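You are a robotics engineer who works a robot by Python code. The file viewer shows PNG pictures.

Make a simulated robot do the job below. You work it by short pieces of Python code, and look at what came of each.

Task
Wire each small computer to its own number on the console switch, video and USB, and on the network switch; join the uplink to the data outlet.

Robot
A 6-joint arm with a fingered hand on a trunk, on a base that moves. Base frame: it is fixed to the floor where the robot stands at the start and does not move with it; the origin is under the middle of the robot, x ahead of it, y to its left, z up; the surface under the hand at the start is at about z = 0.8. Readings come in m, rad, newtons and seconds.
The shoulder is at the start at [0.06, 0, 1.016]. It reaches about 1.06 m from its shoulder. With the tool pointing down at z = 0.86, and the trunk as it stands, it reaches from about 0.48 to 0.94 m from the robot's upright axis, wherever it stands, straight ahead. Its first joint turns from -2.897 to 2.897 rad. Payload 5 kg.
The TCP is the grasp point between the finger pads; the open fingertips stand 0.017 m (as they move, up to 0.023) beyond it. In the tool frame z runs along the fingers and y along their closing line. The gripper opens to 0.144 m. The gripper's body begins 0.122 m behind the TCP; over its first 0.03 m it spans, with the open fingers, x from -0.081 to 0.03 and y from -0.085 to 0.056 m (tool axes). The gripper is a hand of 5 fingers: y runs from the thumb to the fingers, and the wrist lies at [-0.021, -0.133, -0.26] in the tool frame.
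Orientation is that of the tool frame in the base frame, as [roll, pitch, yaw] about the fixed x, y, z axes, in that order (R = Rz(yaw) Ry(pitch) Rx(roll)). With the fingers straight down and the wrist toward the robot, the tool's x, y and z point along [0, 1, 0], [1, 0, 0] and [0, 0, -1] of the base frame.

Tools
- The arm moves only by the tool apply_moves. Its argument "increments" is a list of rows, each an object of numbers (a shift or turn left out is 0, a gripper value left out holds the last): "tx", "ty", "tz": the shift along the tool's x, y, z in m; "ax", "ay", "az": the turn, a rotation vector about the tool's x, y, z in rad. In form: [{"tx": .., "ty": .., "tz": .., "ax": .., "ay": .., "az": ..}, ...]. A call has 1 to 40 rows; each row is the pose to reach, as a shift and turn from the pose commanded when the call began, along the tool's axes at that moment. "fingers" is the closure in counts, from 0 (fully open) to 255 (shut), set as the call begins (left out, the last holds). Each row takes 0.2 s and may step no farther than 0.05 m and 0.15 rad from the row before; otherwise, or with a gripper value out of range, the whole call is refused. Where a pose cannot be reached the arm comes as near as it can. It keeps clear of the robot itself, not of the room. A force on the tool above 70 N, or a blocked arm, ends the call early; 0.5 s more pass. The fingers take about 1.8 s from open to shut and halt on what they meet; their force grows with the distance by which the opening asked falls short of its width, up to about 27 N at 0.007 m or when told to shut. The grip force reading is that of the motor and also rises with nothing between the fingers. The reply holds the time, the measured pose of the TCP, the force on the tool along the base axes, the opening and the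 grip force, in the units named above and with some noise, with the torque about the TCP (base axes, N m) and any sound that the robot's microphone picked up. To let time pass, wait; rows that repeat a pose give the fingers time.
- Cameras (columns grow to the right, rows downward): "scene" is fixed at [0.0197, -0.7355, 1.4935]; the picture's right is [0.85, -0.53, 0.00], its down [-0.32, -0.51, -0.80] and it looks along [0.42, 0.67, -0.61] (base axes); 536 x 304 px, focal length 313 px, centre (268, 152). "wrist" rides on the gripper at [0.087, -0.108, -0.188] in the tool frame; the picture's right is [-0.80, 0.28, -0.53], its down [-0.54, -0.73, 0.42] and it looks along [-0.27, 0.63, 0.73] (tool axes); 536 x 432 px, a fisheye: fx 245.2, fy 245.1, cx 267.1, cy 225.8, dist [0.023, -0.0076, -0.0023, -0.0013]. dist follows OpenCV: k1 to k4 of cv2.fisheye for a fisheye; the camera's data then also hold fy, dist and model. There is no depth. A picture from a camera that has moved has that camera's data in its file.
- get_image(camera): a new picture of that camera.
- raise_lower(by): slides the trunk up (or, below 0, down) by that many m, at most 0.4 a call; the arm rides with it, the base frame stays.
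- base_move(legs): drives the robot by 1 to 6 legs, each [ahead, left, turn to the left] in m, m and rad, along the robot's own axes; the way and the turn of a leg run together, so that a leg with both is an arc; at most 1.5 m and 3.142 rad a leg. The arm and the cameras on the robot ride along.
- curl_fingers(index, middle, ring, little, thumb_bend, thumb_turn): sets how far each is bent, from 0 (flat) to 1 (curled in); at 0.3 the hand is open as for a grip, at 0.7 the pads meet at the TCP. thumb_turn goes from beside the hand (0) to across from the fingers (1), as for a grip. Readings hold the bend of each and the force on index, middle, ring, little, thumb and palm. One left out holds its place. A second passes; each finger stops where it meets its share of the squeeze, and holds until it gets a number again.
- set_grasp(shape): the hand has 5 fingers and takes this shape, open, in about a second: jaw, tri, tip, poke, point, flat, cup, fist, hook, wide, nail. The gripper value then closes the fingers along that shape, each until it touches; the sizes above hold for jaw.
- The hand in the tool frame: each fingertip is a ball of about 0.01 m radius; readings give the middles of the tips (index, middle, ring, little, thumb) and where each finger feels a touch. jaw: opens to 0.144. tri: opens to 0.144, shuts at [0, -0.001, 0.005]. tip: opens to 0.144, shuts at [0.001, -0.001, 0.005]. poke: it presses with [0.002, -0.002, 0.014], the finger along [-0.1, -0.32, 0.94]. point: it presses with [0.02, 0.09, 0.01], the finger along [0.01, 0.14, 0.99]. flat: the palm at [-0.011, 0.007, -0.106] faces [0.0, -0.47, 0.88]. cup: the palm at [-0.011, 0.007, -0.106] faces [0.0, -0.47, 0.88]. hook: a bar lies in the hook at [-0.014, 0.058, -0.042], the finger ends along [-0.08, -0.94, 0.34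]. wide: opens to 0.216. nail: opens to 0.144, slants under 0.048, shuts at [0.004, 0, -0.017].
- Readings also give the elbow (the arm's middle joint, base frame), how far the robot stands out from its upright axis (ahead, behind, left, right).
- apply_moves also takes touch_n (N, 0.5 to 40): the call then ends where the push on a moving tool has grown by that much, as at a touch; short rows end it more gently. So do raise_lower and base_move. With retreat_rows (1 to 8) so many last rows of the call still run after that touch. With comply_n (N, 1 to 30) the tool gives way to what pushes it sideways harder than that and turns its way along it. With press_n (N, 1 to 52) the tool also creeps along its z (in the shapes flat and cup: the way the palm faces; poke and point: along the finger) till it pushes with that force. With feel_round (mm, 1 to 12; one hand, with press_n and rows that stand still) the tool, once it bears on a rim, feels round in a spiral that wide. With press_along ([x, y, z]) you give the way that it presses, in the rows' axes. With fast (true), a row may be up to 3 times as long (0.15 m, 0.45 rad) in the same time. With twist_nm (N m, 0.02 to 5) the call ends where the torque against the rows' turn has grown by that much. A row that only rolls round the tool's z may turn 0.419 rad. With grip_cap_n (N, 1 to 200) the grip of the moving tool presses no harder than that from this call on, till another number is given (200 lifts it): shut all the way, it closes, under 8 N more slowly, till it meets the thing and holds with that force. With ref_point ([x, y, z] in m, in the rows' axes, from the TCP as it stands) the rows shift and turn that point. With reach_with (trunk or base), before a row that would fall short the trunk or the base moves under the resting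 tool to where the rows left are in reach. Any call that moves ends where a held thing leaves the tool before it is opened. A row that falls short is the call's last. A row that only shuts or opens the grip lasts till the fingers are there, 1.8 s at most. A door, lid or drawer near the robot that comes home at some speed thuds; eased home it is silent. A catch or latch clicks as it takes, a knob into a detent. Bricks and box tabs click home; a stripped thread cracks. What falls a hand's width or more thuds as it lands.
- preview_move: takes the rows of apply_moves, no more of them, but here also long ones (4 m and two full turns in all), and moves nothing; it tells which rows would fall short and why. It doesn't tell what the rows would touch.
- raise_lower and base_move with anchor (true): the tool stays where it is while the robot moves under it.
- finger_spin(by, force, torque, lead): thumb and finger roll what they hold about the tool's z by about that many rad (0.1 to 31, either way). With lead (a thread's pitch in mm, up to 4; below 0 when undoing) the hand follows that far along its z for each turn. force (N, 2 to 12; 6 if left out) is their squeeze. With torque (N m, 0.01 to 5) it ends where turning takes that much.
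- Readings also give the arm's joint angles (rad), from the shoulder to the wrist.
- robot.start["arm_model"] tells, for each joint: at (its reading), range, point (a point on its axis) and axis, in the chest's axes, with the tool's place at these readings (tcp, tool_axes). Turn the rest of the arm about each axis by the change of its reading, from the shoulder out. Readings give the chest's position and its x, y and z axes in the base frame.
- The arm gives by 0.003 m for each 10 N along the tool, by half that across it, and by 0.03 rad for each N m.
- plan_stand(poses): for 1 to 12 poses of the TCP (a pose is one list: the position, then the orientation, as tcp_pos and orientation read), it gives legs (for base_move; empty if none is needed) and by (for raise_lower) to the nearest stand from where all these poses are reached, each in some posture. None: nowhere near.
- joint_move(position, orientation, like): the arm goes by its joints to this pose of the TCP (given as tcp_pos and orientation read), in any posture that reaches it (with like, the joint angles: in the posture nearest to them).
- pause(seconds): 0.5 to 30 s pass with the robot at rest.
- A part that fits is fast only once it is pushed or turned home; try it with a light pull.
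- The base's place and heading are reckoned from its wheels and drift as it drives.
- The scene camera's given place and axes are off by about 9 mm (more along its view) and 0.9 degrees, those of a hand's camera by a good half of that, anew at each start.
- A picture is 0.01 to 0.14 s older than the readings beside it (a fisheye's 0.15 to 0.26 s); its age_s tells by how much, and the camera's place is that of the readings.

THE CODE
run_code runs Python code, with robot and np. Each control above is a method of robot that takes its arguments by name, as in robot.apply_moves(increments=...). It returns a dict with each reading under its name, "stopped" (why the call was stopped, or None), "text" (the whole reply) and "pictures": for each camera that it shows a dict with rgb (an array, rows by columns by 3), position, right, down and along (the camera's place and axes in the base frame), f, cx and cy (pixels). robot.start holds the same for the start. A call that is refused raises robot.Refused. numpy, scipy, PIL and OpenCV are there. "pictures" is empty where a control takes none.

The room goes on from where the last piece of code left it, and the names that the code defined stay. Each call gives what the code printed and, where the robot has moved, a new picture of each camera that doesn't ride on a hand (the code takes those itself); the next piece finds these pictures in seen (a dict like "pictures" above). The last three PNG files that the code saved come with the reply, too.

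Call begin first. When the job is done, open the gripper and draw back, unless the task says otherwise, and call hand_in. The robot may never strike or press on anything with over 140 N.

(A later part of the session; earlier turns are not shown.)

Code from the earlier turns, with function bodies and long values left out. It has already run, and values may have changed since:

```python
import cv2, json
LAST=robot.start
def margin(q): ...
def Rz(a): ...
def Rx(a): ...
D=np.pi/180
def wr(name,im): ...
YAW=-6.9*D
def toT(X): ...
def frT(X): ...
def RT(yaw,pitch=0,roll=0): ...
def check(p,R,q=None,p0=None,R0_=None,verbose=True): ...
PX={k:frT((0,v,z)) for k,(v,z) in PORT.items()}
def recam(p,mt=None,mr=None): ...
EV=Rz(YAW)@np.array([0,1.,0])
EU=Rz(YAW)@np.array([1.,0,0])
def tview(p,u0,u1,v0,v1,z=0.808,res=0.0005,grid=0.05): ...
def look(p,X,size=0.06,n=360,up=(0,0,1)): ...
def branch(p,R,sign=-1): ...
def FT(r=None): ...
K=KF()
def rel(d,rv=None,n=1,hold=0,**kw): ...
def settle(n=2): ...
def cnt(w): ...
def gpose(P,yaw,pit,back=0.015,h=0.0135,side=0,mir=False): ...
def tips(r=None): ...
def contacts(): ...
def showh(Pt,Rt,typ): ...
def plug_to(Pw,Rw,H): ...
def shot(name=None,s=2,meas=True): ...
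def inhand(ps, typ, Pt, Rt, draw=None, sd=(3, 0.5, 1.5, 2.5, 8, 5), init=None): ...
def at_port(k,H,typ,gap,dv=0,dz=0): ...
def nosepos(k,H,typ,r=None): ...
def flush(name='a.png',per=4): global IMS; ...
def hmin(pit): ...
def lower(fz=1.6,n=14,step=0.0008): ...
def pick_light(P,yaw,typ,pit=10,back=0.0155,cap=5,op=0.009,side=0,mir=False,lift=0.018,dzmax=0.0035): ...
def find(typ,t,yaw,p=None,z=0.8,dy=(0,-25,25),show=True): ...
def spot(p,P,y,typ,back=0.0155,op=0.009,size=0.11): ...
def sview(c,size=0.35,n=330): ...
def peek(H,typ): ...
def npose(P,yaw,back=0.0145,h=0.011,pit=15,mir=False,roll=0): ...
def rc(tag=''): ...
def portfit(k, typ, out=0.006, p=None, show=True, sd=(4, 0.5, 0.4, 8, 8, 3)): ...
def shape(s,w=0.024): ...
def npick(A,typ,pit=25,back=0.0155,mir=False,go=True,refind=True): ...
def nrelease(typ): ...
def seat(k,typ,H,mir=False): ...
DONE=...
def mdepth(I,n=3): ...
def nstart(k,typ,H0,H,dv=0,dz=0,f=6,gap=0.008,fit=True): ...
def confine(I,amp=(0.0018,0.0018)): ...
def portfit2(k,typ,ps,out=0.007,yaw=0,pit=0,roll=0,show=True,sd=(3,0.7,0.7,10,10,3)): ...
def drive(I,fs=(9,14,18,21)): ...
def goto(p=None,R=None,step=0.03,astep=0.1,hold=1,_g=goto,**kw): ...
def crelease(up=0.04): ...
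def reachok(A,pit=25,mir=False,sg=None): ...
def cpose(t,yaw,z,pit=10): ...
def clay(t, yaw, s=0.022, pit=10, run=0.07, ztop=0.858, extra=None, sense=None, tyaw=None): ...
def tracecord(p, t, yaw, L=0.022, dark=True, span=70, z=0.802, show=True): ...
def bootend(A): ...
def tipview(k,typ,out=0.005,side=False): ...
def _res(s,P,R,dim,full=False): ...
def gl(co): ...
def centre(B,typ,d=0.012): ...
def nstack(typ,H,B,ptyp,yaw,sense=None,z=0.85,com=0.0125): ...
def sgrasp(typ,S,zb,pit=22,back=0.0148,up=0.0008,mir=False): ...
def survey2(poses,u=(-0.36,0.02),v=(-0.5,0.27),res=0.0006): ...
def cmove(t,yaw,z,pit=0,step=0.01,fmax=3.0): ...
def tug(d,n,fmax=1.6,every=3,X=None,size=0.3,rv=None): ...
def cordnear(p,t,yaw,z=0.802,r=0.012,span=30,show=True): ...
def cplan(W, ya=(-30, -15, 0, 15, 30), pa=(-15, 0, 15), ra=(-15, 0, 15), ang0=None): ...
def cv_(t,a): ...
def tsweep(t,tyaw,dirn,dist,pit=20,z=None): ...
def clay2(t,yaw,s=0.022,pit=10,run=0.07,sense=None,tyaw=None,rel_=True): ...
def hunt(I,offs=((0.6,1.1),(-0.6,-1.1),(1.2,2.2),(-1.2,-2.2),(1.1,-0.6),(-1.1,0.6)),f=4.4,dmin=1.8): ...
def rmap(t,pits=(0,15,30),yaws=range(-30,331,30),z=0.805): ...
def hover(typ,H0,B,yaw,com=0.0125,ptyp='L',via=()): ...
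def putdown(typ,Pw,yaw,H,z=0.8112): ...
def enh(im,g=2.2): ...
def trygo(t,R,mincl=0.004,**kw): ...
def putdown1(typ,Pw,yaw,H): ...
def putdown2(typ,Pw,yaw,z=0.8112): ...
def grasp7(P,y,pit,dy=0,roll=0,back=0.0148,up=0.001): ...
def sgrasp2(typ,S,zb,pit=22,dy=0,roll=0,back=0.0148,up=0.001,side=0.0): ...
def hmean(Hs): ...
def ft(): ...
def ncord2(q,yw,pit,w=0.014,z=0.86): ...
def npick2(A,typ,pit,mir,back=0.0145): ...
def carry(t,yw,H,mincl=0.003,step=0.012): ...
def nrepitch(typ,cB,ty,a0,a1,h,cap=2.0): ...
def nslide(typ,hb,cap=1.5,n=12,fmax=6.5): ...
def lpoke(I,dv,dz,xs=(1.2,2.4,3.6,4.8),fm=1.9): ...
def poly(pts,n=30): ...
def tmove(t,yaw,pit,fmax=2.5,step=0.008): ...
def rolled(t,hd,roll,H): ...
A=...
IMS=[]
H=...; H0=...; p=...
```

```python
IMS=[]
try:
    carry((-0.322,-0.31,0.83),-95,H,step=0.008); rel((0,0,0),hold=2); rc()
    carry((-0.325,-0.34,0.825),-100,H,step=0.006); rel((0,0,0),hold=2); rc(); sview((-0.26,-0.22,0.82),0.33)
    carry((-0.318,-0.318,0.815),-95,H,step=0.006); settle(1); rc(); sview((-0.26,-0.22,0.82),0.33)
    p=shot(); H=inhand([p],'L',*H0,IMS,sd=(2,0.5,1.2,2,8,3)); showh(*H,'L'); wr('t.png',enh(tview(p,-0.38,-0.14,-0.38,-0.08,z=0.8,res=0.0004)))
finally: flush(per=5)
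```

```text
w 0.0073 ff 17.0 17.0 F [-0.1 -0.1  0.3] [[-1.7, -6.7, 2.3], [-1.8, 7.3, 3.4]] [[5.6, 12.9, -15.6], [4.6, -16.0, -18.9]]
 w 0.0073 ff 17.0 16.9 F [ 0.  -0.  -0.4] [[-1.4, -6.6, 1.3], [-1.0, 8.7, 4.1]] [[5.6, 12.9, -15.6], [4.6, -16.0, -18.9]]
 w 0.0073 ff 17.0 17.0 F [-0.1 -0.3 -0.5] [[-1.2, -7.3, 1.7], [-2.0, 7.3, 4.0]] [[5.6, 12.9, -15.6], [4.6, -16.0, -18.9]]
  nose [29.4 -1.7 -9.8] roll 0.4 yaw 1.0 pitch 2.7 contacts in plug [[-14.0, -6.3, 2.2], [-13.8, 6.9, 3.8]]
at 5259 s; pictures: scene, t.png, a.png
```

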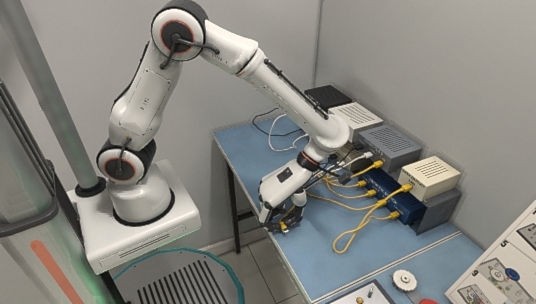

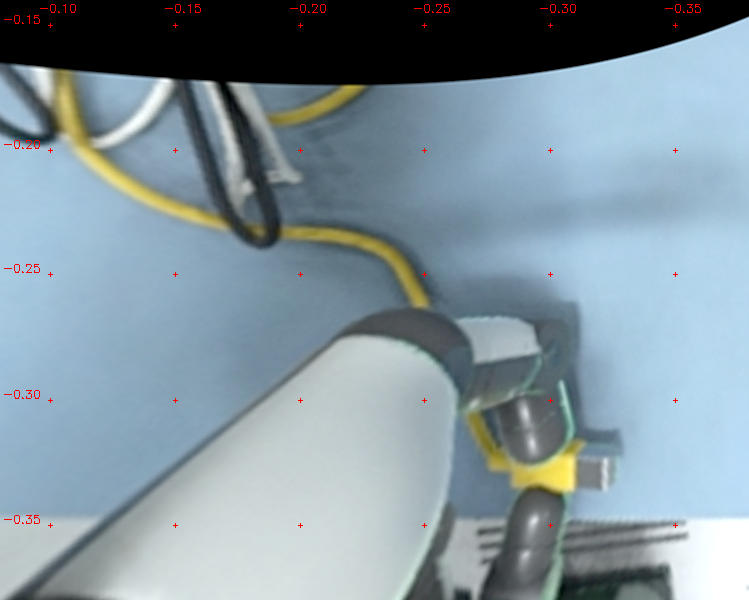

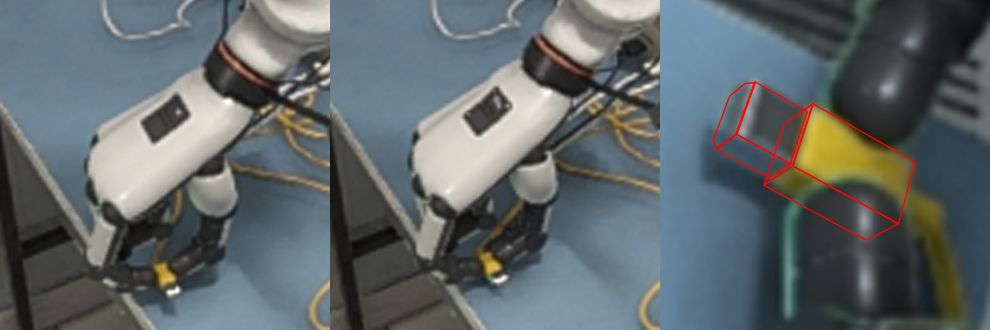

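```python
IMS=[]
try:
    carry((-0.312,-0.335,0.810),-97,H,step=0.005); lower(fz=1.5,n=10); rc('down')
    rel((0,0,0.0004),hold=1,fingers=255,grip_cap_n=3); rel((0,0,0),hold=5,fingers=cnt(0.02)); p=shot(); A=find('L',(-0.312,-0.335),-97,p,dy=(0,))
    rel((0,0,0),hold=4,fingers=cnt(0.026)); rel((0,0,0.03),n=4); rel((0,0,0.07),n=4); shape('tip',0.023)
    g,Rp=gpose(A[0],A[1],9,back=0.0155,h=hmin(9)); check(g+[0,0,0.025],Rp); goto(g+[0,0,0.025],Rp,step=0.012,astep=0.06); settle(1); p=shot()
    A=find('L',toT(A[0])[:2],A[1],p,dy=(0,)); spot(p,*A,'L'); wr('t.png',enh(tview(p,-0.38,-0.22,-0.42,-0.22,z=0.8,res=0.00025,grid=0.02)))
finally: flush()
```

```text
down w 0.0075 ff 17.5 17.8 F [-0.1  0.2  1.8] [[-3.3, -7.1, 2.3], [0.5, 6.7, 3.6]] [[5.6, 12.9, -15.6], [2.6, -15.0, -18.8]]
find L [-0.3112 -0.3351  0.8056] yaw -94.4 [0.14]
q [ 0.5   0.38  0.    1.88 -0.85  1.78  2.47] margin 0.54 jump 0.06 err 0.0000 {'table': 0.028, 'dev': 0.136, 'wall': 0.328, 'back': 0.238}
find L [-0.3107 -0.3347  0.8056] yaw -93.8 [0.09]
at 5279 s; pictures: scene, t.png, a.png
```

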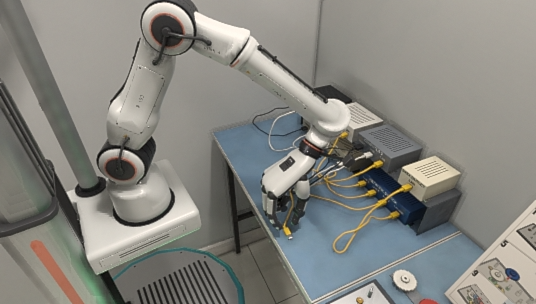

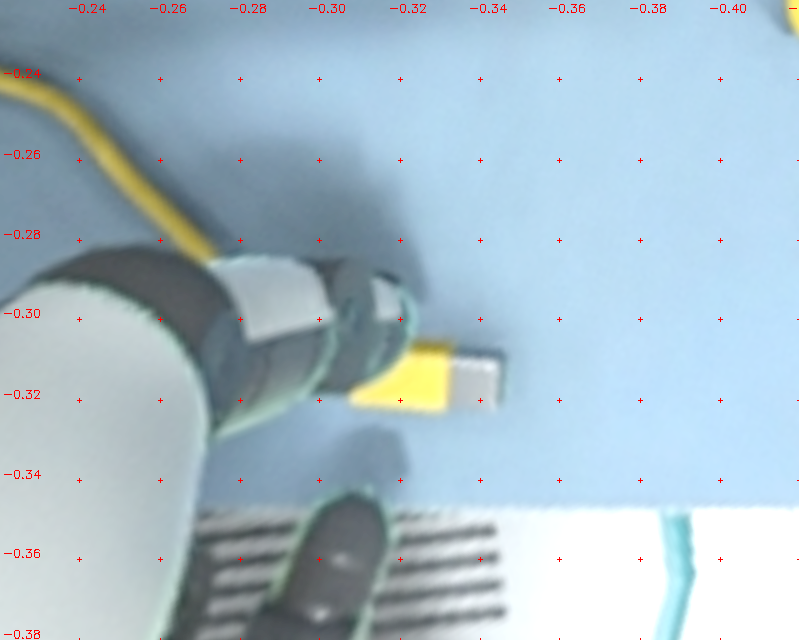

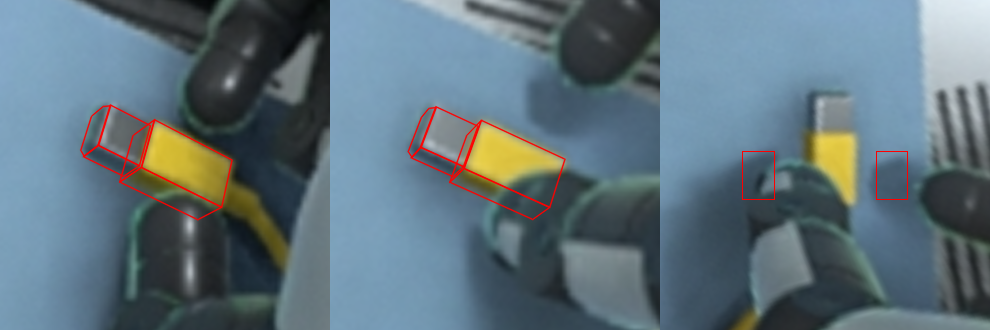

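```python
IMS=[]
try:
    H0=pick_light(*A,'L',pit=9,back=0.0155,cap=4,op=0.009,lift=0.008); rc()
    p=shot(); H=inhand([p],'L',*H0,IMS,sd=(1.5,0.5,0.7,2,4,3)); showh(*H,'L')
    ct=np.array(contacts())-tips(); assert max(ct[:,2])<0.0042,'shallow'
    Rw=Rz(YAW-90*D)@Rx(21*D); nrm=Rw[:,2]; lat=Rw[:,1]
    Pw=frT((-0.3468,-0.335,0.8))-lat*0.0008+nrm*0.0056
    g,Rp=plug_to(Pw,Rw,H); check(g-nrm*0.01,Rp)
    g1,R1=plug_to(frT((-0.33,-0.335,0.815)),Rz(YAW-92*D)@Rx(12*D),H); goto(g1,R1,step=0.005,astep=0.05,hold=0)
    goto(g+nrm*0.005+[0,0,0.002],Rp,step=0.005,astep=0.05); settle(1); goto(g+nrm*0.003,Rp,step=0.003); rc()
    p=shot(); H1=inhand([p],'L',*H,IMS,sd=(1.5,0.5,0.7,2,4,3)); showh(*H1,'L'); print('bottom centre',toT(p['tcp']+p['R']@(H1[0]-H1[1][:,2]*0.0056)))
    im=enh(tview(p,-0.375,-0.315,-0.365,-0.305,z=0.8,res=0.06/330*0.9999,grid=0.01)); IMS.append(im); sview((-0.348,-0.325,0.81),0.08)
finally: flush()
```

```text
picked dz -0.3 zt 0.8173 f 4.2 w 0.007 ff 4.9 5.0 [[0.5, 5.3, 7.1], [0.3, -8.7, 6.6]]
 w 0.007 ff 4.9 5.0 F [ 0.4  0.1 -0.4] [[-1.8, -7.2, 1.1], [0.3, 9.3, 1.7]] [[2.3, 12.5, 6.0], [0.0, -18.0, 4.9]]
  nose [26.6 -3.7 17.4] roll -0.8 yaw 2.5 pitch 11.0 contacts in plug [[-15.9, -8.1, 4.7], [-15.5, 6.6, 5.7]]
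q [ 0.6   0.07  0.    2.33 -0.6   1.12  2.69] margin 0.24 jump 0.08 err 0.0000 {'table': -0.014, 'dev': 0.145, 'wall': 0.296, 'back': 0.26}
 w 0.0075 ff 5.0 4.9 F [1.2 0.2 0.2] [[-0.8, -7.7, 0.8], [-0.6, 9.4, 3.0]] [[2.3, 12.5, 6.0], [0.2, -17.9, 4.4]]
  nose [26.7 -3.2 17.6] roll -2.0 yaw 2.0 pitch 11.1 contacts in plug [[-15.6, -7.4, 5.3], [-16.4, 6.7, 5.6]]
bottom centre [-0.3493 -0.3347  0.8021]
at 5297 s; pictures: scene, a.png
```

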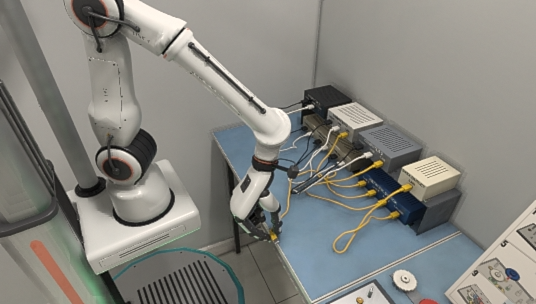

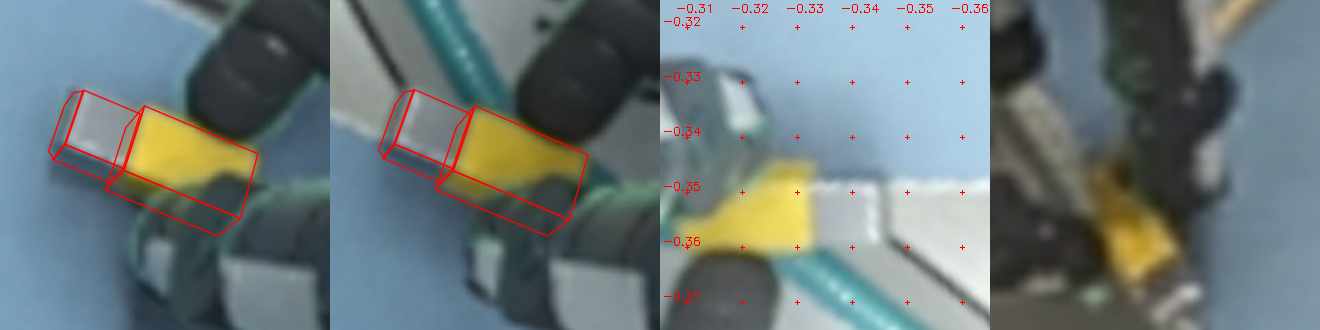

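```python
IMS=[]
try:
    nb=nrm@Rz(YAW); lb=lat@Rz(YAW); tot=0; z0=None
    for i in range(19):
        f=FT(); side=np.clip((f@lb)*0.00015,-0.0003,0.0003) if abs(f@lb)>1.2 else 0
        kw=dict(fingers=255,grip_cap_n=2.0) if (z0 is not None and i==z0+1) else {}
        rel(-nb*0.001+lb*side,hold=4 if kw else 2,meas=False,**kw); tot+=1; f=FT()
        if z0 is None and f@nb>1.2: z0=i
        c=contacts()
        act=(np.array(LAST['tcp_pos'])-g)@nrm*1e3
        print(tot,'Fn %.1f Fl %.1f'%(f@nb,f@lb),'act %.1f est %.1f'%(act,3-tot+max(f@nb,0)*0.45),LAST['finger forces'][0],LAST['finger forces'][4],None if c is None else np.round((np.array(c)-tips())[:,2]*1e3,1))
        if c is None or f@nb>11 or 3-tot+max(f@nb,0)*0.45<-6.3: break
    p=shot(); IMS.append(enh(look(p,Pw+EV*0.005,0.06,330))); sview((-0.348,-0.325,0.81),0.08)
    H2=inhand([p],'L',H[0]-[0.001,0,0.005],H[1],IMS,sd=(1.5,0.5,2.5,6,4,3)); showh(*H2,'L')
finally: flush()
```

```text
1 Fn 0.1 Fl 0.1 act 1.9 est 2.1 4.9 4.8 [0.3 1.7]
2 Fn -0.0 Fl -0.1 act 1.4 est 1.0 5.1 4.8 [1.5 2.1]
3 Fn 1.8 Fl 0.2 act 0.2 est 0.8 5.1 5.6 [-0.2  3. ]
4 Fn 4.1 Fl 1.0 act 0.1 est 0.8 3.4 4.8 [0.9 2.2]
5 Fn 5.1 Fl 0.9 act -0.4 est 0.3 3.8 5.4 [0.6 2.7]
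6 Fn 6.2 Fl 1.1 act 0.7 est -0.2 4.0 5.4 [1.2 2.9]
7 Fn 7.1 Fl 2.4 act -1.5 est -0.8 3.8 6.3 [1.  0.9]
8 Fn 7.6 Fl 3.1 act -2.1 est -1.6 4.0 7.0 [1.4 1. ]
9 Fn 8.2 Fl 3.8 act -2.4 est -2.3 4.3 7.0 [1.6 1.7]
10 Fn 9.6 Fl 3.0 act -3.5 est -2.7 5.6 7.3 [2.8 1.7]
11 Fn 4.9 Fl -0.3 act -6.8 est -5.8 4.6 3.8 [ 1.3 -1.2]
12 Fn 6.5 Fl -0.4 act -7.2 est -6.1 4.2 5.4 [0.5 3.6]
13 Fn 8.1 Fl 0.0 act -7.3 est -6.3 4.7 6.9 [0.7 4.7]
  nose [28.9 -3.5  8.4] roll -4.7 yaw 1.5 pitch 10.8 contacts in plug [[-16.1, -7.8, -4.4], [-18.7, 12.2, -7.2]]
at 5307 s; pictures: scene, a.png
```

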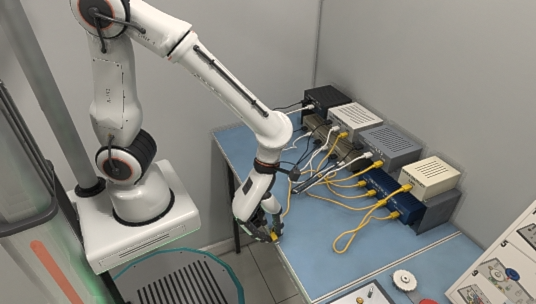

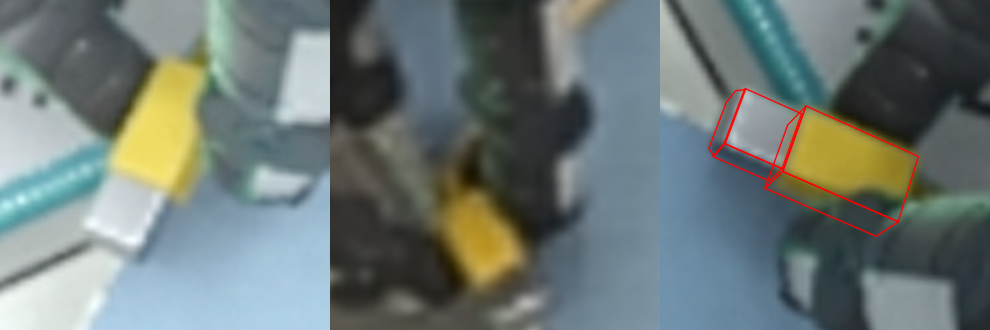

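```python
IMS=[]
try:
    rel(nb*0.002,n=2,hold=4,fingers=255,grip_cap_n=8,meas=False); rc('8')
    rel(nb*0.003,n=3,hold=2,meas=False); rc('free'); assert contacts() is not None
    H0=(H[0]-H[1][:,2]*0+np.array([-0.0012,0.0,-0.007]),H[1]); H0=(H0[0]+np.array([0.0015,0.0008,0]),H0[1])
    rel((0.004,0,0.006),n=2); carry((-0.315,-0.325,0.822),-90,H0,step=0.006)
    rel((0,0,0),hold=5,fingers=255,grip_cap_n=21,meas=False); rc('firm'); settle(1)
    Hs=[]
    for i in range(2):
        p=shot(); H1=inhand([p],'L',*H0,IMS,sd=(1.5,0.5,1.5,4,5,3)); showh(*H1,'L'); Hs.append(H1)
    IMS.append(enh(look(p,K.p+K.R@H1[0],0.05,330))); sview(toT(K.p),0.07)
finally: flush()
```

```text
8 w 0.0052 ff 9.2 9.9 F [-1.4  0.4  2.7] [[-0.9, -8.0, 0.0], [1.3, 8.2, 0.8]] [[1.7, 12.9, 5.6], [-0.7, -17.4, 5.2]]
free w 0.0069 ff 5.0 5.0 F [-0.1  0.   0.2] [[0.2, -7.6, -0.3], [-0.1, 10.0, 1.3]] [[1.0, 13.3, 6.1], [-0.2, -17.6, 4.0]]
firm w 0.0072 ff 10.6 10.4 F [ 0. -0.  0.] [[-0.5, -7.1, 0.1], [1.3, 8.4, 0.1]] [[1.5, 11.8, 5.8], [-0.2, -17.6, 4.0]]
  nose [28.1 -4.  10. ] roll -1.9 yaw 4.3 pitch 13.4 contacts in plug [[-16.5, -6.8, -2.9], [-15.4, 7.1, 0.0]]
  nose [28.2 -4.2  9.8] roll -1.9 yaw 4.4 pitch 13.3 contacts in plug [[-15.8, -6.4, -2.2], [-15.9, 6.9, -0.6]]
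at 5316 s; pictures: scene, a.png
```

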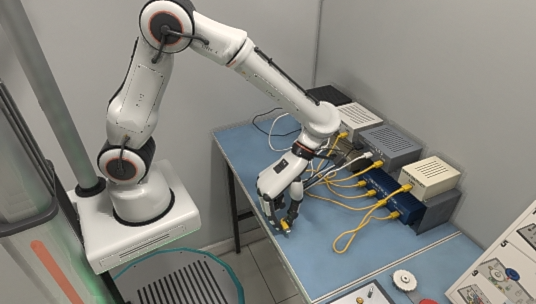

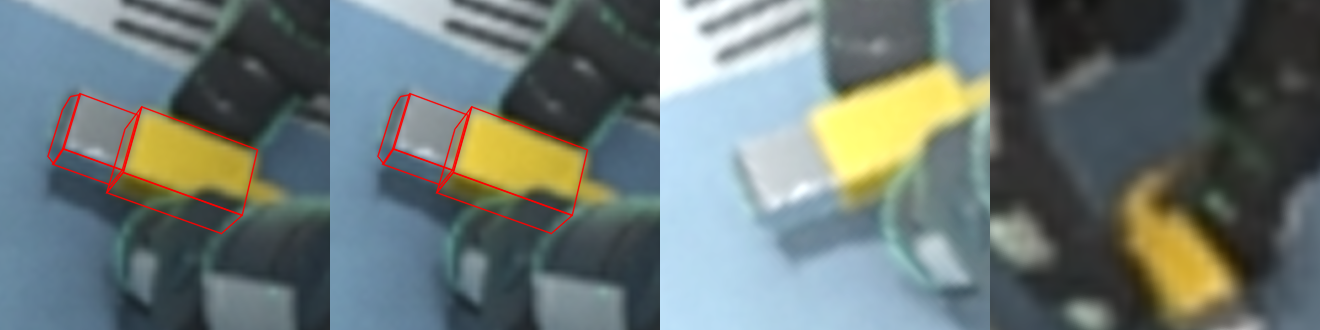

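```python
IMS=[]
try:
    H=hmean(Hs)
    carry((-0.315,-0.26,0.87),-80,H); rel((0,0,0),hold=2); rc(); sview((-0.22,-0.16,0.85),0.4)
    carry((-0.29,-0.14,0.93),-45,H); rel((0,0,0),hold=2); rc(); sview((-0.22,-0.12,0.86),0.4)
    carry((-0.22,-0.03,0.94),-10,H); rel((0,0,0),hold=2); rc(); sview((-0.18,-0.08,0.87),0.4)
    carry((-0.12,0.015,0.935),0,H); settle(1); rel((0,0,0),hold=2); rc(); sview((-0.15,-0.06,0.87),0.4)
    Hs=[]
    for i in range(2):
        p=shot(); H1=inhand([p],'L',*H,IMS,sd=(1.2,0.5,1.0,3,6,3)); showh(*H1,'L'); Hs.append(H1)
    portfit('C1U','U',out=0.0005,p=p,sd=(1,2,1,1,1,1)); IMS.append(enh(look(p,PX['C1L'],0.06,330)))
finally: flush()
```

```text
w 0.0074 ff 10.2 10.1 F [ 0.4  0.2 -0.4] [[-0.6, -7.5, -0.9], [0.8, 8.9, -0.7]] [[1.5, 12.2, 7.1], [0.0, -17.9, 3.9]]
 w 0.0041 ff 10.4 10.3 F [ 0.1  0.1 -0.1] [[-1.5, -6.5, -1.2], [0.9, 8.8, 0.5]] [[2.3, 12.8, 7.1], [-0.3, -16.3, 4.0]]
 w 0.0041 ff 10.3 10.4 F [ 0.2 -0.2 -0.3] [[-1.7, -7.6, -1.5], [1.1, 7.9, 1.2]] [[2.3, 12.8, 7.1], [-0.3, -16.3, 4.0]]
 w 0.0044 ff 10.8 11.0 F [ 0.1 -0.2 -0.2] [[-0.1, -7.6, 0.0], [0.7, 8.0, 0.7]] [[1.3, 12.8, 6.4], [-0.3, -16.3, 4.0]]
  nose [27.7 -3.5 10.9] roll 0.6 yaw 4.6 pitch 14.8 contacts in plug [[-15.9, -6.6, -2.0], [-16.1, 6.8, -1.5]]
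  nose [27.7 -3.6 10.7] roll 0.6 yaw 4.6 pitch 14.8 contacts in plug [[-15.9, -6.5, -2.5], [-16.0, 7.4, -2.0]]
portfit C1U gap 0.4 [-1.1 -0.4] ypr [1.8 0.9 0. ] [np.float64(0.334)]
at 5332 s; pictures: scene, a.png
```

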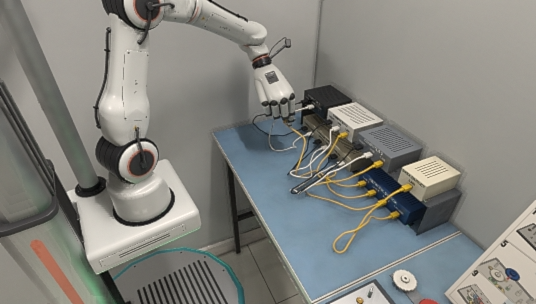

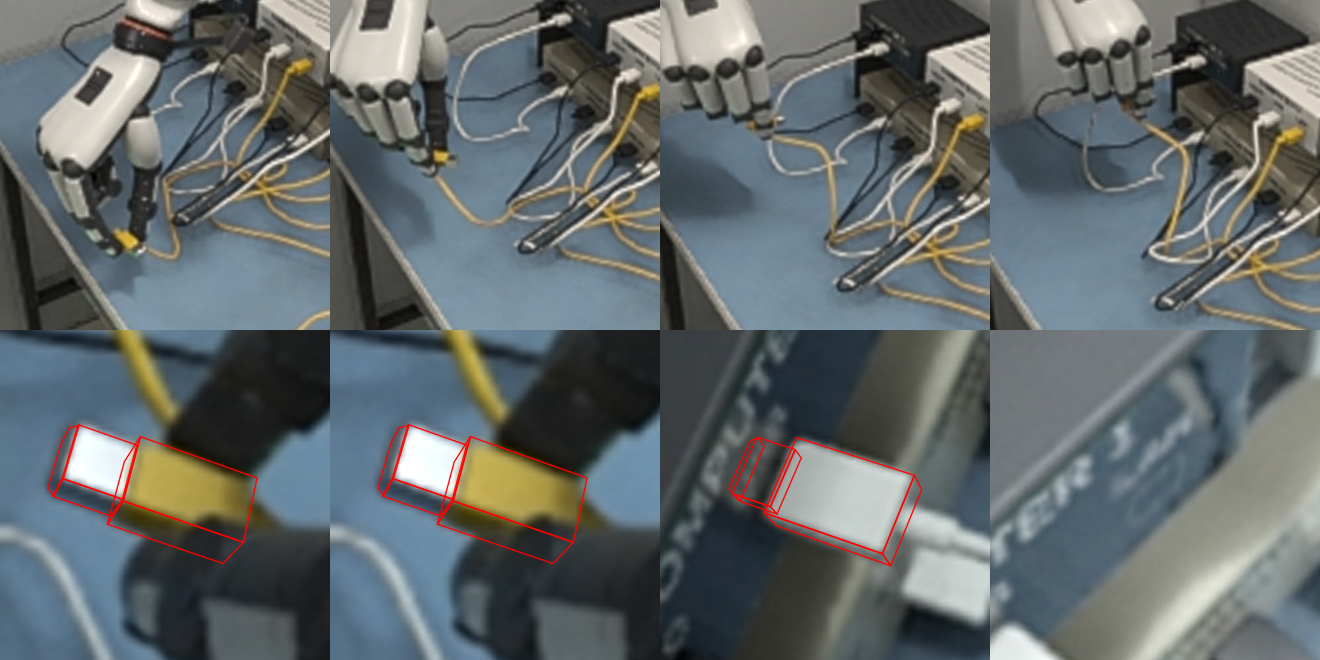

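```python
IMS=[]
try:
    H=hmean(Hs)
    for gap in (0.06,0.025):
        g,Rp=at_port('C1L',H,'L',gap,0.003,0.002); goto(g,Rp,step=0.008,astep=0.05,touch_n=3); rel((0,0,0),hold=2); rc(); sview((-0.08,-0.03,0.89),0.25)
        p=shot(); IMS.append(enh(look(p,K.p+[0,0,-0.02],0.16,330)))
finally: flush()
```

```text
w 0.0044 ff 11.0 11.0 F [-0.1  0.1 -0.1] [[0.0, -8.3, -0.8], [0.3, 8.2, 0.9]] [[1.3, 12.8, 6.4], [-0.3, -16.3, 4.0]]
 w 0.0044 ff 11.1 10.9 F [-0.1  0.   0. ] [[-0.2, -6.8, -1.1], [0.5, 8.0, 1.5]] [[1.3, 12.8, 6.4], [-0.3, -16.3, 4.0]]
at 5339 s; pictures: scene, a.png
```

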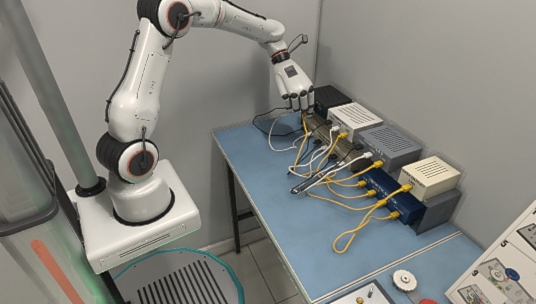

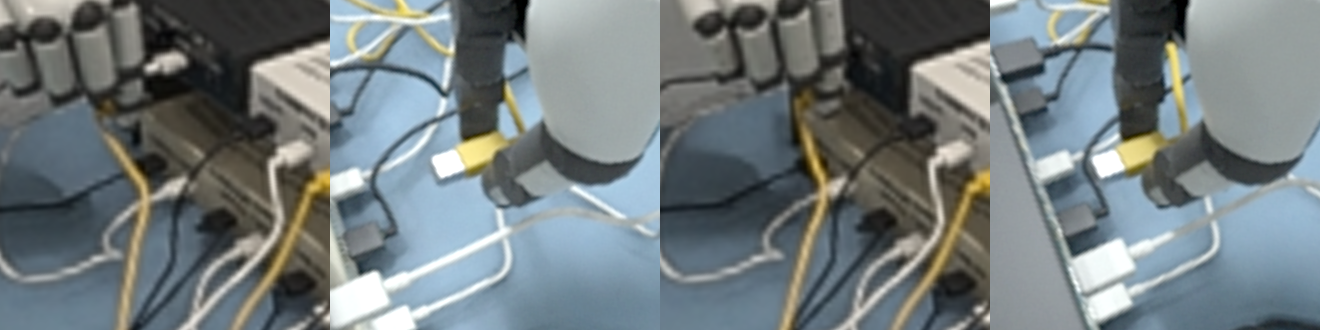

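```python
IMS=[]
try:
    p=shot(); H1=inhand([p],'L',*H,IMS,sd=(1.0,0.5,1.0,3,5,3)); showh(*H1,'L'); H=hmean([H,H1])
    I=nstart('C1L','L',H,H,dv=-0.0006,gap=0.008,fit=True,f=4); IMS=[enh(i) for i in IMS]; print(LAST['finger forces'])
finally: flush()
```

```text
nose [27.7 -3.6 10.6] roll 1.4 yaw 4.8 pitch 13.4 contacts in plug [[-15.6, -6.4, -1.4], [-15.2, 6.4, -0.7]]
  nose [28.3 -4.2  9.6] roll 0.8 yaw 6.1 pitch 12.1 contacts in plug [[-16.9, -6.3, -2.3], [-15.9, 6.8, -2.1]]
  nose [28.3 -4.1  9.7] roll 0.1 yaw 6.0 pitch 12.1 contacts in plug [[-16.4, -6.2, -2.2], [-15.6, 7.5, -1.3]]
 x [-0.5 -0.6  0. ] a [0. 0. 0.] F [-0.1  0.1 -0.3] d -0.6 ff 11.0 10.9
 x [ 0.7 -0.6  0. ] a [0. 0. 0.] F [-0.4  0.   0.4] d 0.5 ff 11.1 11.1
 x [ 1.9 -0.6  0. ] a [0. 0. 0.] F [-0.8  0.5 -0.7] d 1.5 ff 11.0 11.1
 x [ 3.1 -0.6 -0.2] a [0. 0. 0.] F [-1.7  0.   0.1] d 2.4 ff 13.1 13.4
 x [ 4.2 -0.6 -0.2] a [0. 0. 0.] F [-1.9  0.3  0.1] d 3.3 ff 16.2 16.5
 x [ 5.1 -0.6 -0.2] a [0. 0. 0.] F [-3.7 -1.4 -0.5] d 3.5 ff 22.5 19.6
nose [ 4.5 -4.2  0.1]
 w 0.0033 ff 20.3 21.3 F [ 0.1 -0.8  0.1] [[-0.8, -6.7, 0.2], [1.7, 7.1, 2.0]] [[2.1, 12.1, 6.0], [-1.4, -15.5, 3.7]]
[20.3, 0.1, 0.1, 0.0, 21.3, 0.1]
at 5350 s; pictures: scene, a.png
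```

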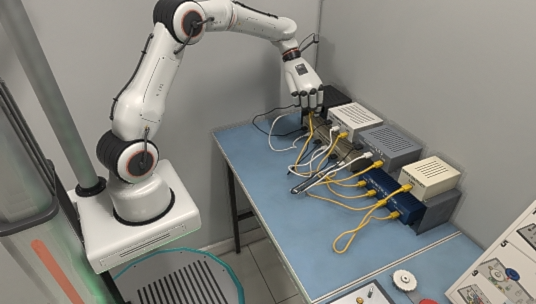

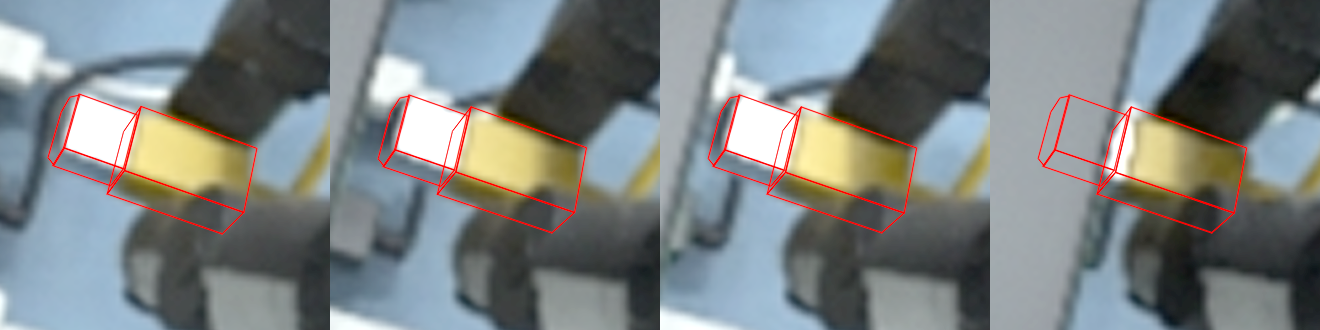

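```python
IMS=[]
try:
    I.go(); I.say(); print(confine(I,amp=(0.0014,0.0014))); I.say(); I.press(5); print('nose',np.round(nosepos('C1L',I.H,'L'),1)); peek(I.H,'L'); IMS[-1]=enh(IMS[-1]); rc()
    sview(toT(PX['C1L'])+[-0.015,0,0.0],0.1)
finally: flush()
```

```text
x [ 5.1 -0.6 -0.2] a [0. 0. 0.] F [0.3 2.6 0.4] d 5.2 ff 20.9 23.5
probe x [ 5.1  0.8 -0.2] a [0. 0. 0.] F [0.7 1.8 0.2] d 5.4 ff 21.4 22.9
probe x [ 5.1 -2.  -0.2] a [0. 0. 0.] F [0.8 3.9 0.4] d 5.5 ff 20.7 24.2
probe x [5.1 0.4 1.2] a [0. 0. 0.] F [-0.6  0.7 -0.2] d 4.8 ff 11.2 12.2
probe x [ 5.1  0.4 -1.6] a [0. 0. 0.] F [0.1 1.4 1. ] d 5.2 ff 12.9 14.5
[np.float64(2.127436668249027), np.float64(1.23)]
 x [5.1 0.4 0.7] a [0. 0. 0.] F [-1.5  0.8 -0.4] d 4.4 ff 15.4 16.4
 x [6.2 0.6 0.7] a [0. 0. 0.] F [-1.7  1.1 -0.3] d 5.4 ff 10.2 11.0
 x [7.3 1.  0.7] a [0. 0. 0.] F [-2.9  0.5 -0.5] d 6.0 ff 22.3 22.0
 x [8.3 1.  0.7] a [0. 0. 0.] F [-4.   0.2 -0.6] d 6.5 ff 21.8 22.0
 x [8.7 1.  0.7] a [0. 0. 0.] F [-3.6  0.5  0. ] d 7.1 ff 22.0 22.0
 x [9.3 1.  0.7] a [0. 0. 0.] F [-4.7  0.6 -0.8] d 7.2 ff 22.2 21.7
nose [8.2 0.8 0.1]
 w 0.004 ff 22.0 21.8 F [-4.6 -0.3 -0.5] [[-1.5, -6.8, 0.0], [1.0, 8.4, 0.1]] [[2.1, 13.0, 5.8], [-0.8, -16.2, 4.7]]
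at 5361 s; pictures: scene, a.png
```

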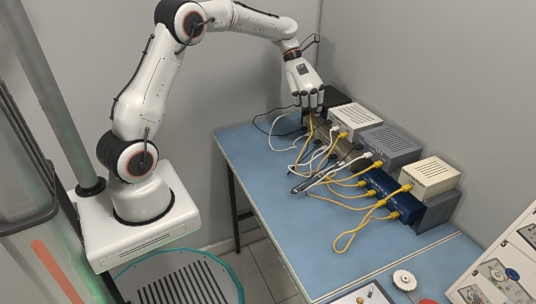

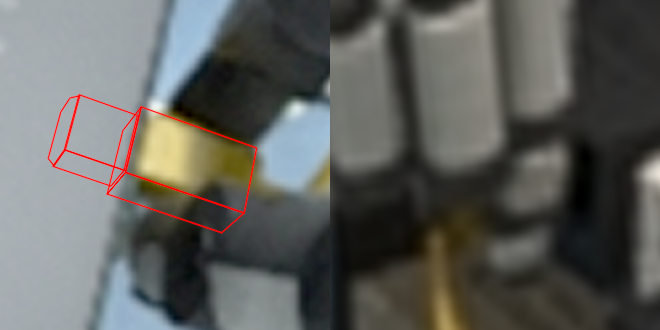

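```python
IMS=[]
try:
    I.press(8); sn=drive(I,fs=(11,14,17)); print(sn,LAST['finger forces']); rc()
    if sn: seat('C1L','L',I.H); DONE.append('C1L')
    IMS=[enh(i) for i in IMS]; sview(toT(PX['C1L'])+[-0.015,0,0.0],0.15)
finally: flush()
```

```text
x [10.4  1.   0.4] a [0. 0. 0.] F [-5.9 -0.4  0.1] d 7.8 ff 22.3 21.7
 x [11.4  1.   0.4] a [0. 0. 0.] F [-7.6 -0.3 -0.3] d 7.9 ff 22.1 21.7
drive [11.   1.  -0.1] x [14.2  0.7  0.4] a [0. 0. 0.] F [-11.2  -0.5  -0.2] d 9.1 ff 21.9 21.5
HEARD ['heard: snap']
drive [15.6  1.2  0.5] x [16.6  0.7  0.2] a [0. 0. 0.] F [-9.3 -0.2 -0.2] d 12.4 ff 22.0 21.6
True [22.0, 0.0, 0.1, 0.0, 21.6, 0.1]
 w 0.004 ff 22.0 21.6 F [-9.3 -0.2 -0.2] [[0.6, -6.6, -0.2], [0.1, 8.5, 0.9]] [[0.7, 12.8, 5.7], [-0.3, -16.3, 4.3]]
home [14.  -0.3  0.4] [-11.7  -0.6  -0.3] []
pull [13.5  0.7  0.3] [ 4.7  1.  -0.4]
portfit C1L gap 1.2 [ 0.8 -0.3] ypr [ 0.8 -2.3  1.2] [np.float64(0.313)]
at 5379 s; pictures: scene, a.png
```

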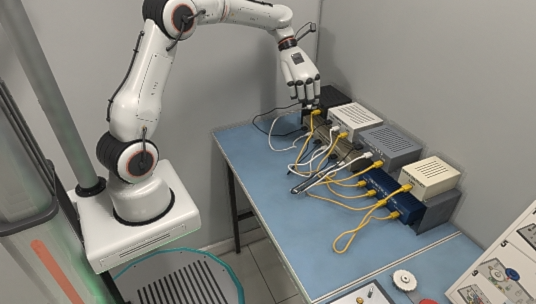

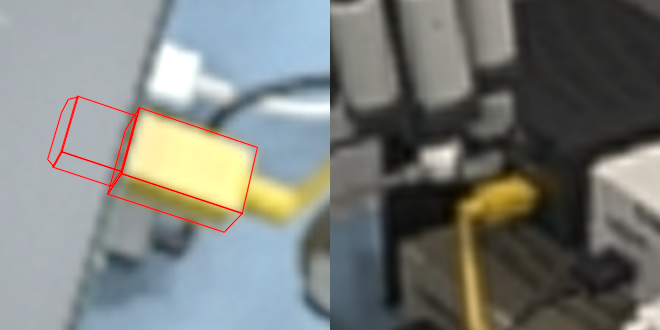

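```python
IMS=[]; VP=[]
try:
    rel((-0.04,0,0.03),n=4); assert trygo((-0.16,0.0,1.0),RT(20,15))
    for t,y,pit in (((-0.215,0.01,0.96),45,14),((-0.225,-0.14,0.96),35,14),((-0.235,-0.29,0.96),35,22),((-0.235,-0.43,0.96),35,25)):
        R=RT(y,pit); q,m,j,e,cl=check(frT(t),R)
        assert m>0.03 and j<0.45 and min(cl['dev'],cl['wall'])>0.02
        goto(frT(t),R,step=0.02,astep=0.07,touch_n=None) if False else goto(frT(t),R,step=0.02,astep=0.07); settle(1); VP.append(shot())
    for i in (0,1): wr('v%d.png'%i,np.hstack([cv2.resize(enh(VP[2*i+k]['rgb'])[:, 30:500],None,fx=1.7,fy=1.7,interpolation=cv2.INTER_CUBIC) for k in (0,1)]))
finally: flush()
```

```text
q [-0.3  -0.32  0.    2.38 -1.02  0.91  1.53] margin 0.19 jump 0.05 err 0.0000 {'table': 0.146, 'dev': 0.15, 'wall': 0.102, 'back': 0.274}
q [ 0.12 -0.41  0.    2.45 -0.88  0.76  1.31] margin 0.11 jump 0.04 err 0.0000 {'table': 0.145, 'dev': 0.177, 'wall': 0.133, 'back': 0.304}
q [ 0.73 -0.34  0.    2.43  0.13  0.38  0.2 ] margin 0.09 jump 0.16 err 0.0000 {'table': 0.146, 'dev': 0.195, 'wall': 0.218, 'back': 0.323}
q [ 1.06 -0.05  0.    2.18  0.71  0.52 -0.63] margin 0.15 jump 0.13 err 0.0000 {'table': 0.146, 'dev': 0.206, 'wall': 0.22, 'back': 0.337}
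at 5398 s; pictures: scene, v0.png, v1.png
```

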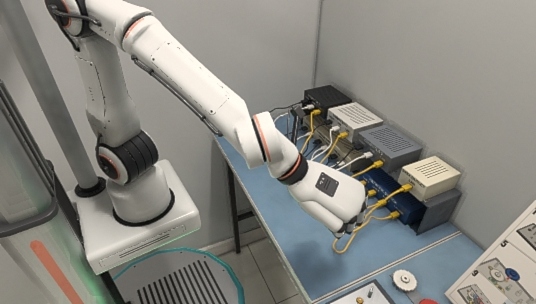

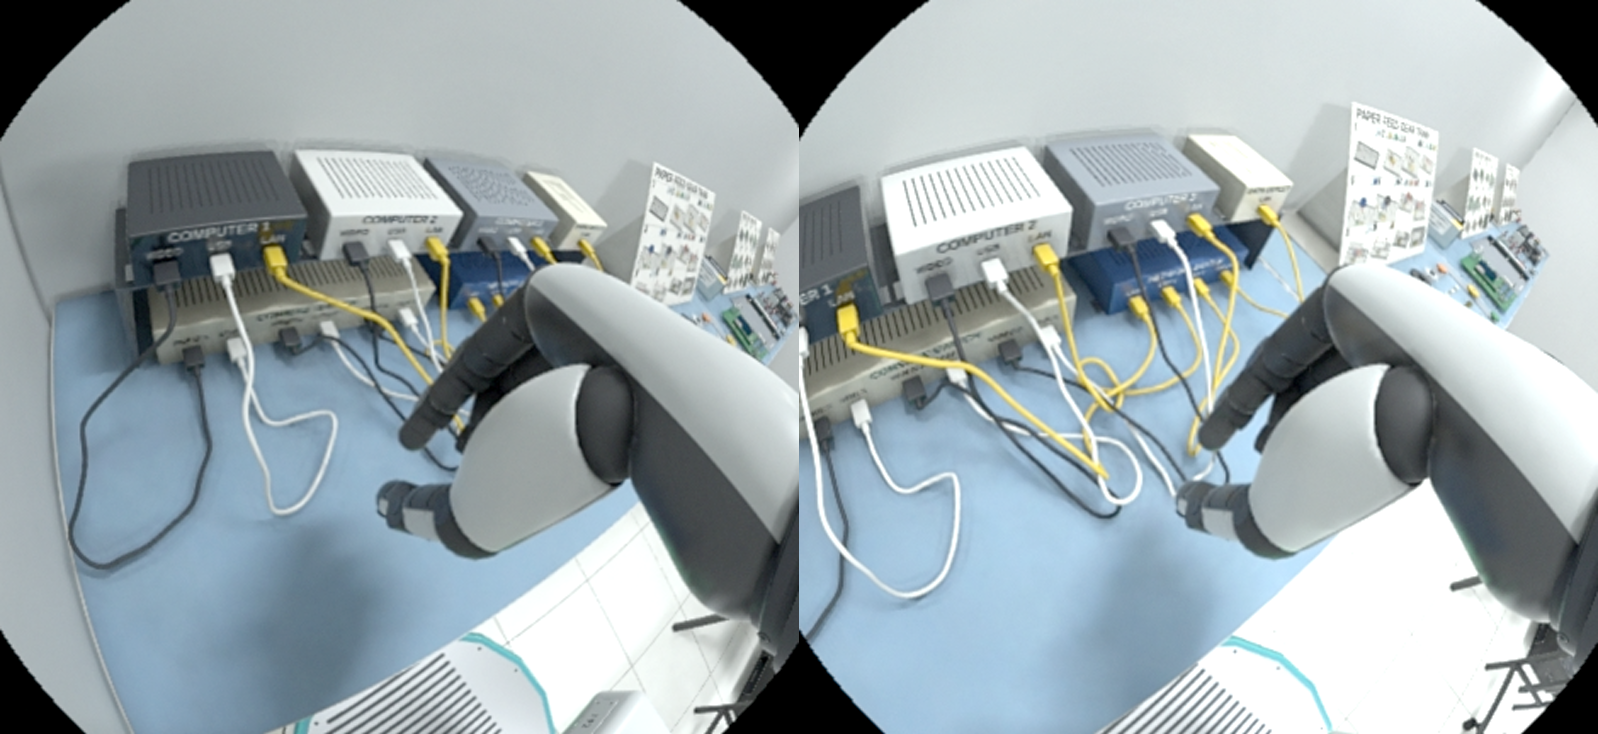

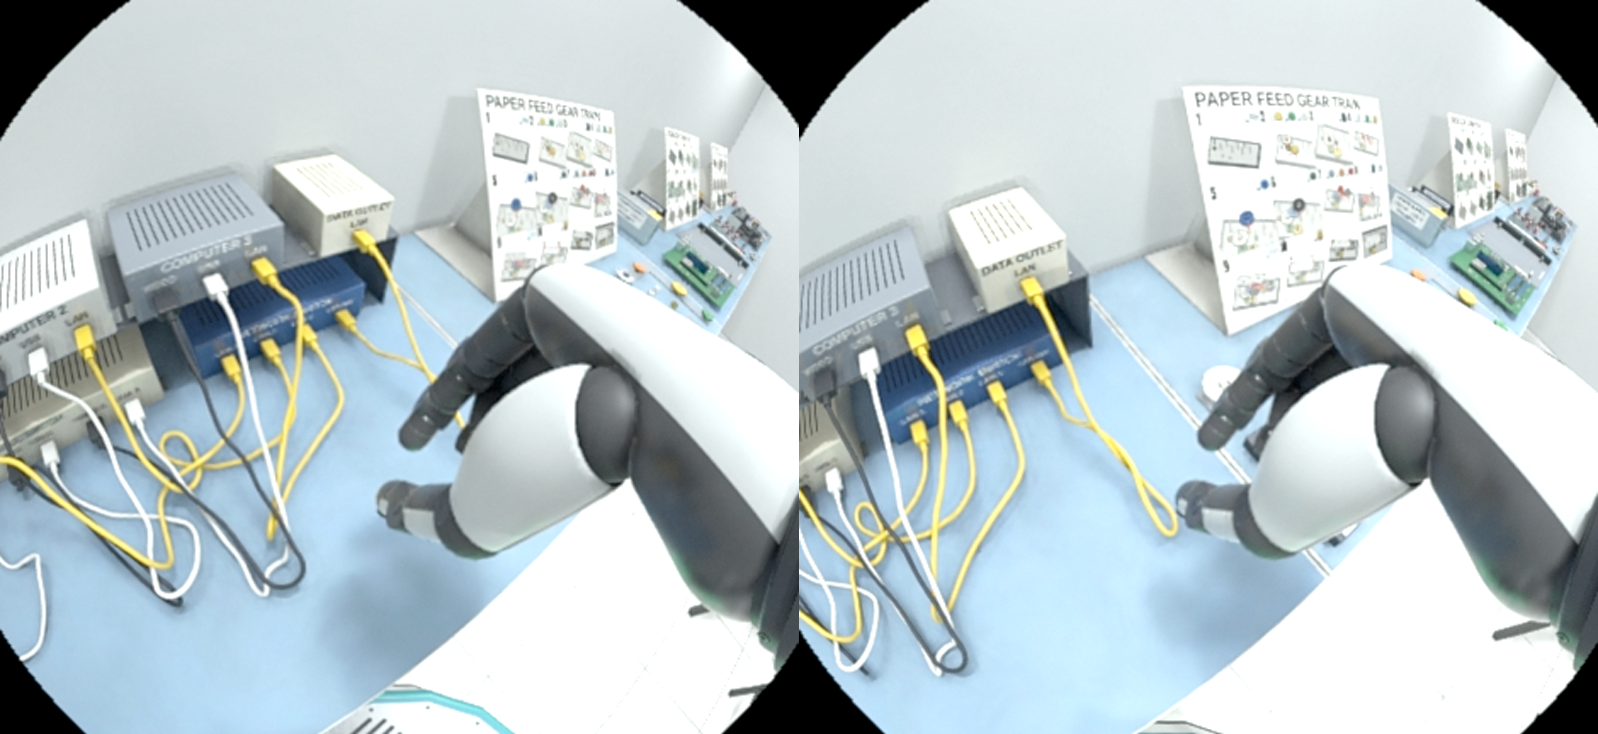

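```python
IMS=[]
keys=['C1V','C1U','C1L','C2V','C2U','C2L','C3V','C3U','C3L','OUT','KV1','KU1','KV2','KU2','KV3','KU3','N1','N2','N3','UP']
def typof(k): return 'V' if 'V' in k else 'U' if (k.endswith('U') or k.startswith('KU')) else 'L'
G=[]
for k in keys:
    order=np.argsort([np.linalg.norm(np.array(recam(q)['position'])-PX[k]) for q in VP])
    for j,i in enumerate(order[:2]):
        print(i,end=' '); portfit(k,typof(k),out=0.0005,p=VP[i],show=False,sd=(3,0.8,0.6,2,2,2))
    im=enh(look(VP[order[0]],PX[k]-EU*0.008,0.06,260)).copy(); cv2.putText(im,k,(5,22),0,0.7,(255,0,0),2); G.append(im)
wr('g.png',np.vstack([np.hstack(G[i:i+5]) for i in range(0,20,5)]))
X=frT((-0.085,-0.2,0.82)); wr('k.png',np.hstack([look(VP[i],X,0.2,520) for i in (1,2,3)]))
```

```text
0 portfit C1V gap 1.1 [-0.1 -0. ] ypr [ 1.  -0.3  0.3] [np.float64(0.063)]
1 portfit C1V gap -0.4 [-0.1  0. ] ypr [-0.6 -0.1  0. ] [np.float64(0.049)]
0 portfit C1U gap 1.3 [-0.7 -0. ] ypr [ 0.5 -0.2  0.3] [np.float64(0.138)]
1 portfit C1U gap -0.4 [ 0.2 -0. ] ypr [-0.5 -0.3  0. ] [np.float64(0.225)]
1 portfit C1L gap -0.5 [0.3 0.1] ypr [-0.4 -1.3  0.5] [np.float64(0.37)]
0 portfit C1L gap 1.4 [ 0.1 -0.1] ypr [ 1.6  0.6 -0.1] [np.float64(0.217)]
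1 portfit C2V gap 1.4 [-0.1 -0. ] ypr [ 0.2 -0.8 -0. ] [np.float64(0.143)]
0 portfit C2V gap 2.5 [ 0.  -0.1] ypr [-0.8 -1.4  0.1] [np.float64(0.159)]
1 portfit C2U gap 1.0 [-0.   0.1] ypr [ 1.7 -0.5  0.1] [np.float64(0.335)]
2 portfit C2U gap 2.3 [-0.5 -0.2] ypr [ 3.1 -1.1  0.4] [np.float64(0.406)]
1 portfit C2L gap 0.9 [-0.5  0.2] ypr [-0.1 -0.9 -0.2] [np.float64(0.349)]
2 portfit C2L gap 2.1 [-0.2 -0. ] ypr [ 2.3 -1.7  0. ] [np.float64(0.266)]
2 portfit C3V gap 1.2 [-0.3 -0. ] ypr [ 0.8 -1.2  0.1] [np.float64(0.104)]
1 portfit C3V gap -0.5 [-0.2  0.1] ypr [-0.5 -0.8  0. ] [np.float64(0.108)]
2 portfit C3U gap 0.8 [-0.3 -0. ] ypr [-0.8 -1.5  1. ] [np.float64(0.201)]
3 portfit C3U gap 1.0 [0.1 0.1] ypr [-1.5 -1.7  0.7] [np.float64(0.196)]
3 portfit C3L gap 2.6 [-0.2 -0.1] ypr [ 3.4 -1.7 -1.4] [np.float64(0.231)]
2 portfit C3L gap 4.0 [-0.1  0.1] ypr [ 3.6 -0.  -0.4] [np.float64(0.225)]
3 portfit OUT gap 1.9 [0.2 0. ] ypr [-1.1 -2.8  0.7] [np.float64(0.39)]
2 portfit OUT gap 2.1 [-0.6  0.2] ypr [-1.  -3.5 -1.2] [np.float64(0.523)]
0 portfit KV1 gap 0.4 [-0.1  0. ] ypr [-0.2 -0.6 -0. ] [np.float64(0.058)]
1 portfit KV1 gap 4.2 [-0.5 -0.2] ypr [-0.8 -1.1  0.3] [np.float64(0.619)]
1 portfit KU1 gap -0.2 [-0.2 -0. ] ypr [ 2.3 -0.6  0. ] [np.float64(0.135)]
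0 portfit KU1 gap 1.8 [-0.7  0.1] ypr [2.6 0.  0.3] [np.float64(0.201)]
1 portfit KV2 gap 0.2 [ 0. -0.] ypr [0.  0.1 0.1] [np.float64(0.134)]
0 portfit KV2 gap -0.2 [-0.2  0. ] ypr [ 0.  -0.2  0.1] [np.float64(0.117)]
1 portfit KU2 gap 0.5 [-0.4 -0. ] ypr [ 1.9 -0.4  0.7] [np.float64(0.584)]
0 portfit KU2 gap 3.8 [-0.6  0.2] ypr [ 2.1  0.2 -0.1] [np.float64(0.182)]
1 portfit KV3 gap -2.0 [0.2 0. ] ypr [ 0.6 -0.2 -0.1] [np.float64(0.155)]
2 portfit KV3 gap -0.2 [ 0.1 -0.2] ypr [ 0.   0.  -0.3] [np.float64(0.874)]
1 portfit KU3 gap -1.3 [-0.2  0.1] ypr [ 2.3 -0.6  0.4] [np.float64(0.41)]
2 portfit KU3 gap 0.6 [-0.5  0. ] ypr [ 1.  -0.8  0.6] [np.float64(0.236)]
2 portfit N1 gap 0.4 [0.2 0. ] ypr [-2.  -0.9  0.1] [np.float64(0.359)]
3 portfit N1 gap 0.9 [0.3 0.1] ypr [-3.3 -0.3  0.3] [np.float64(0.251)]
3 portfit N2 gap 1.4 [-0.2  0. ] ypr [-1.3 -0.7  0.3] [np.float64(0.36)]
2 portfit N2 gap 1.2 [-0.4  0. ] ypr [ 0.2 -0.3 -0.2] [np.float64(0.181)]
3 portfit N3 gap 0.6 [0. 0.] ypr [-0.7 -1.1  0.7] [np.float64(0.296)]
2 portfit N3 gap 0.6 [-0.2 -0. ] ypr [ 1.  -0.5  0.6] [np.float64(0.58)]
3 portfit UP gap 0.9 [-0.1  0.1] ypr [ 1.4 -0.7 -0.1] [np.float64(0.272)]
2 portfit UP gap 1.4 [-0.4  0.1] ypr [ 1.5  0.4 -0.4] [np.float64(0.274)]
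at 5398 s; pictures: g.png, k.png
```

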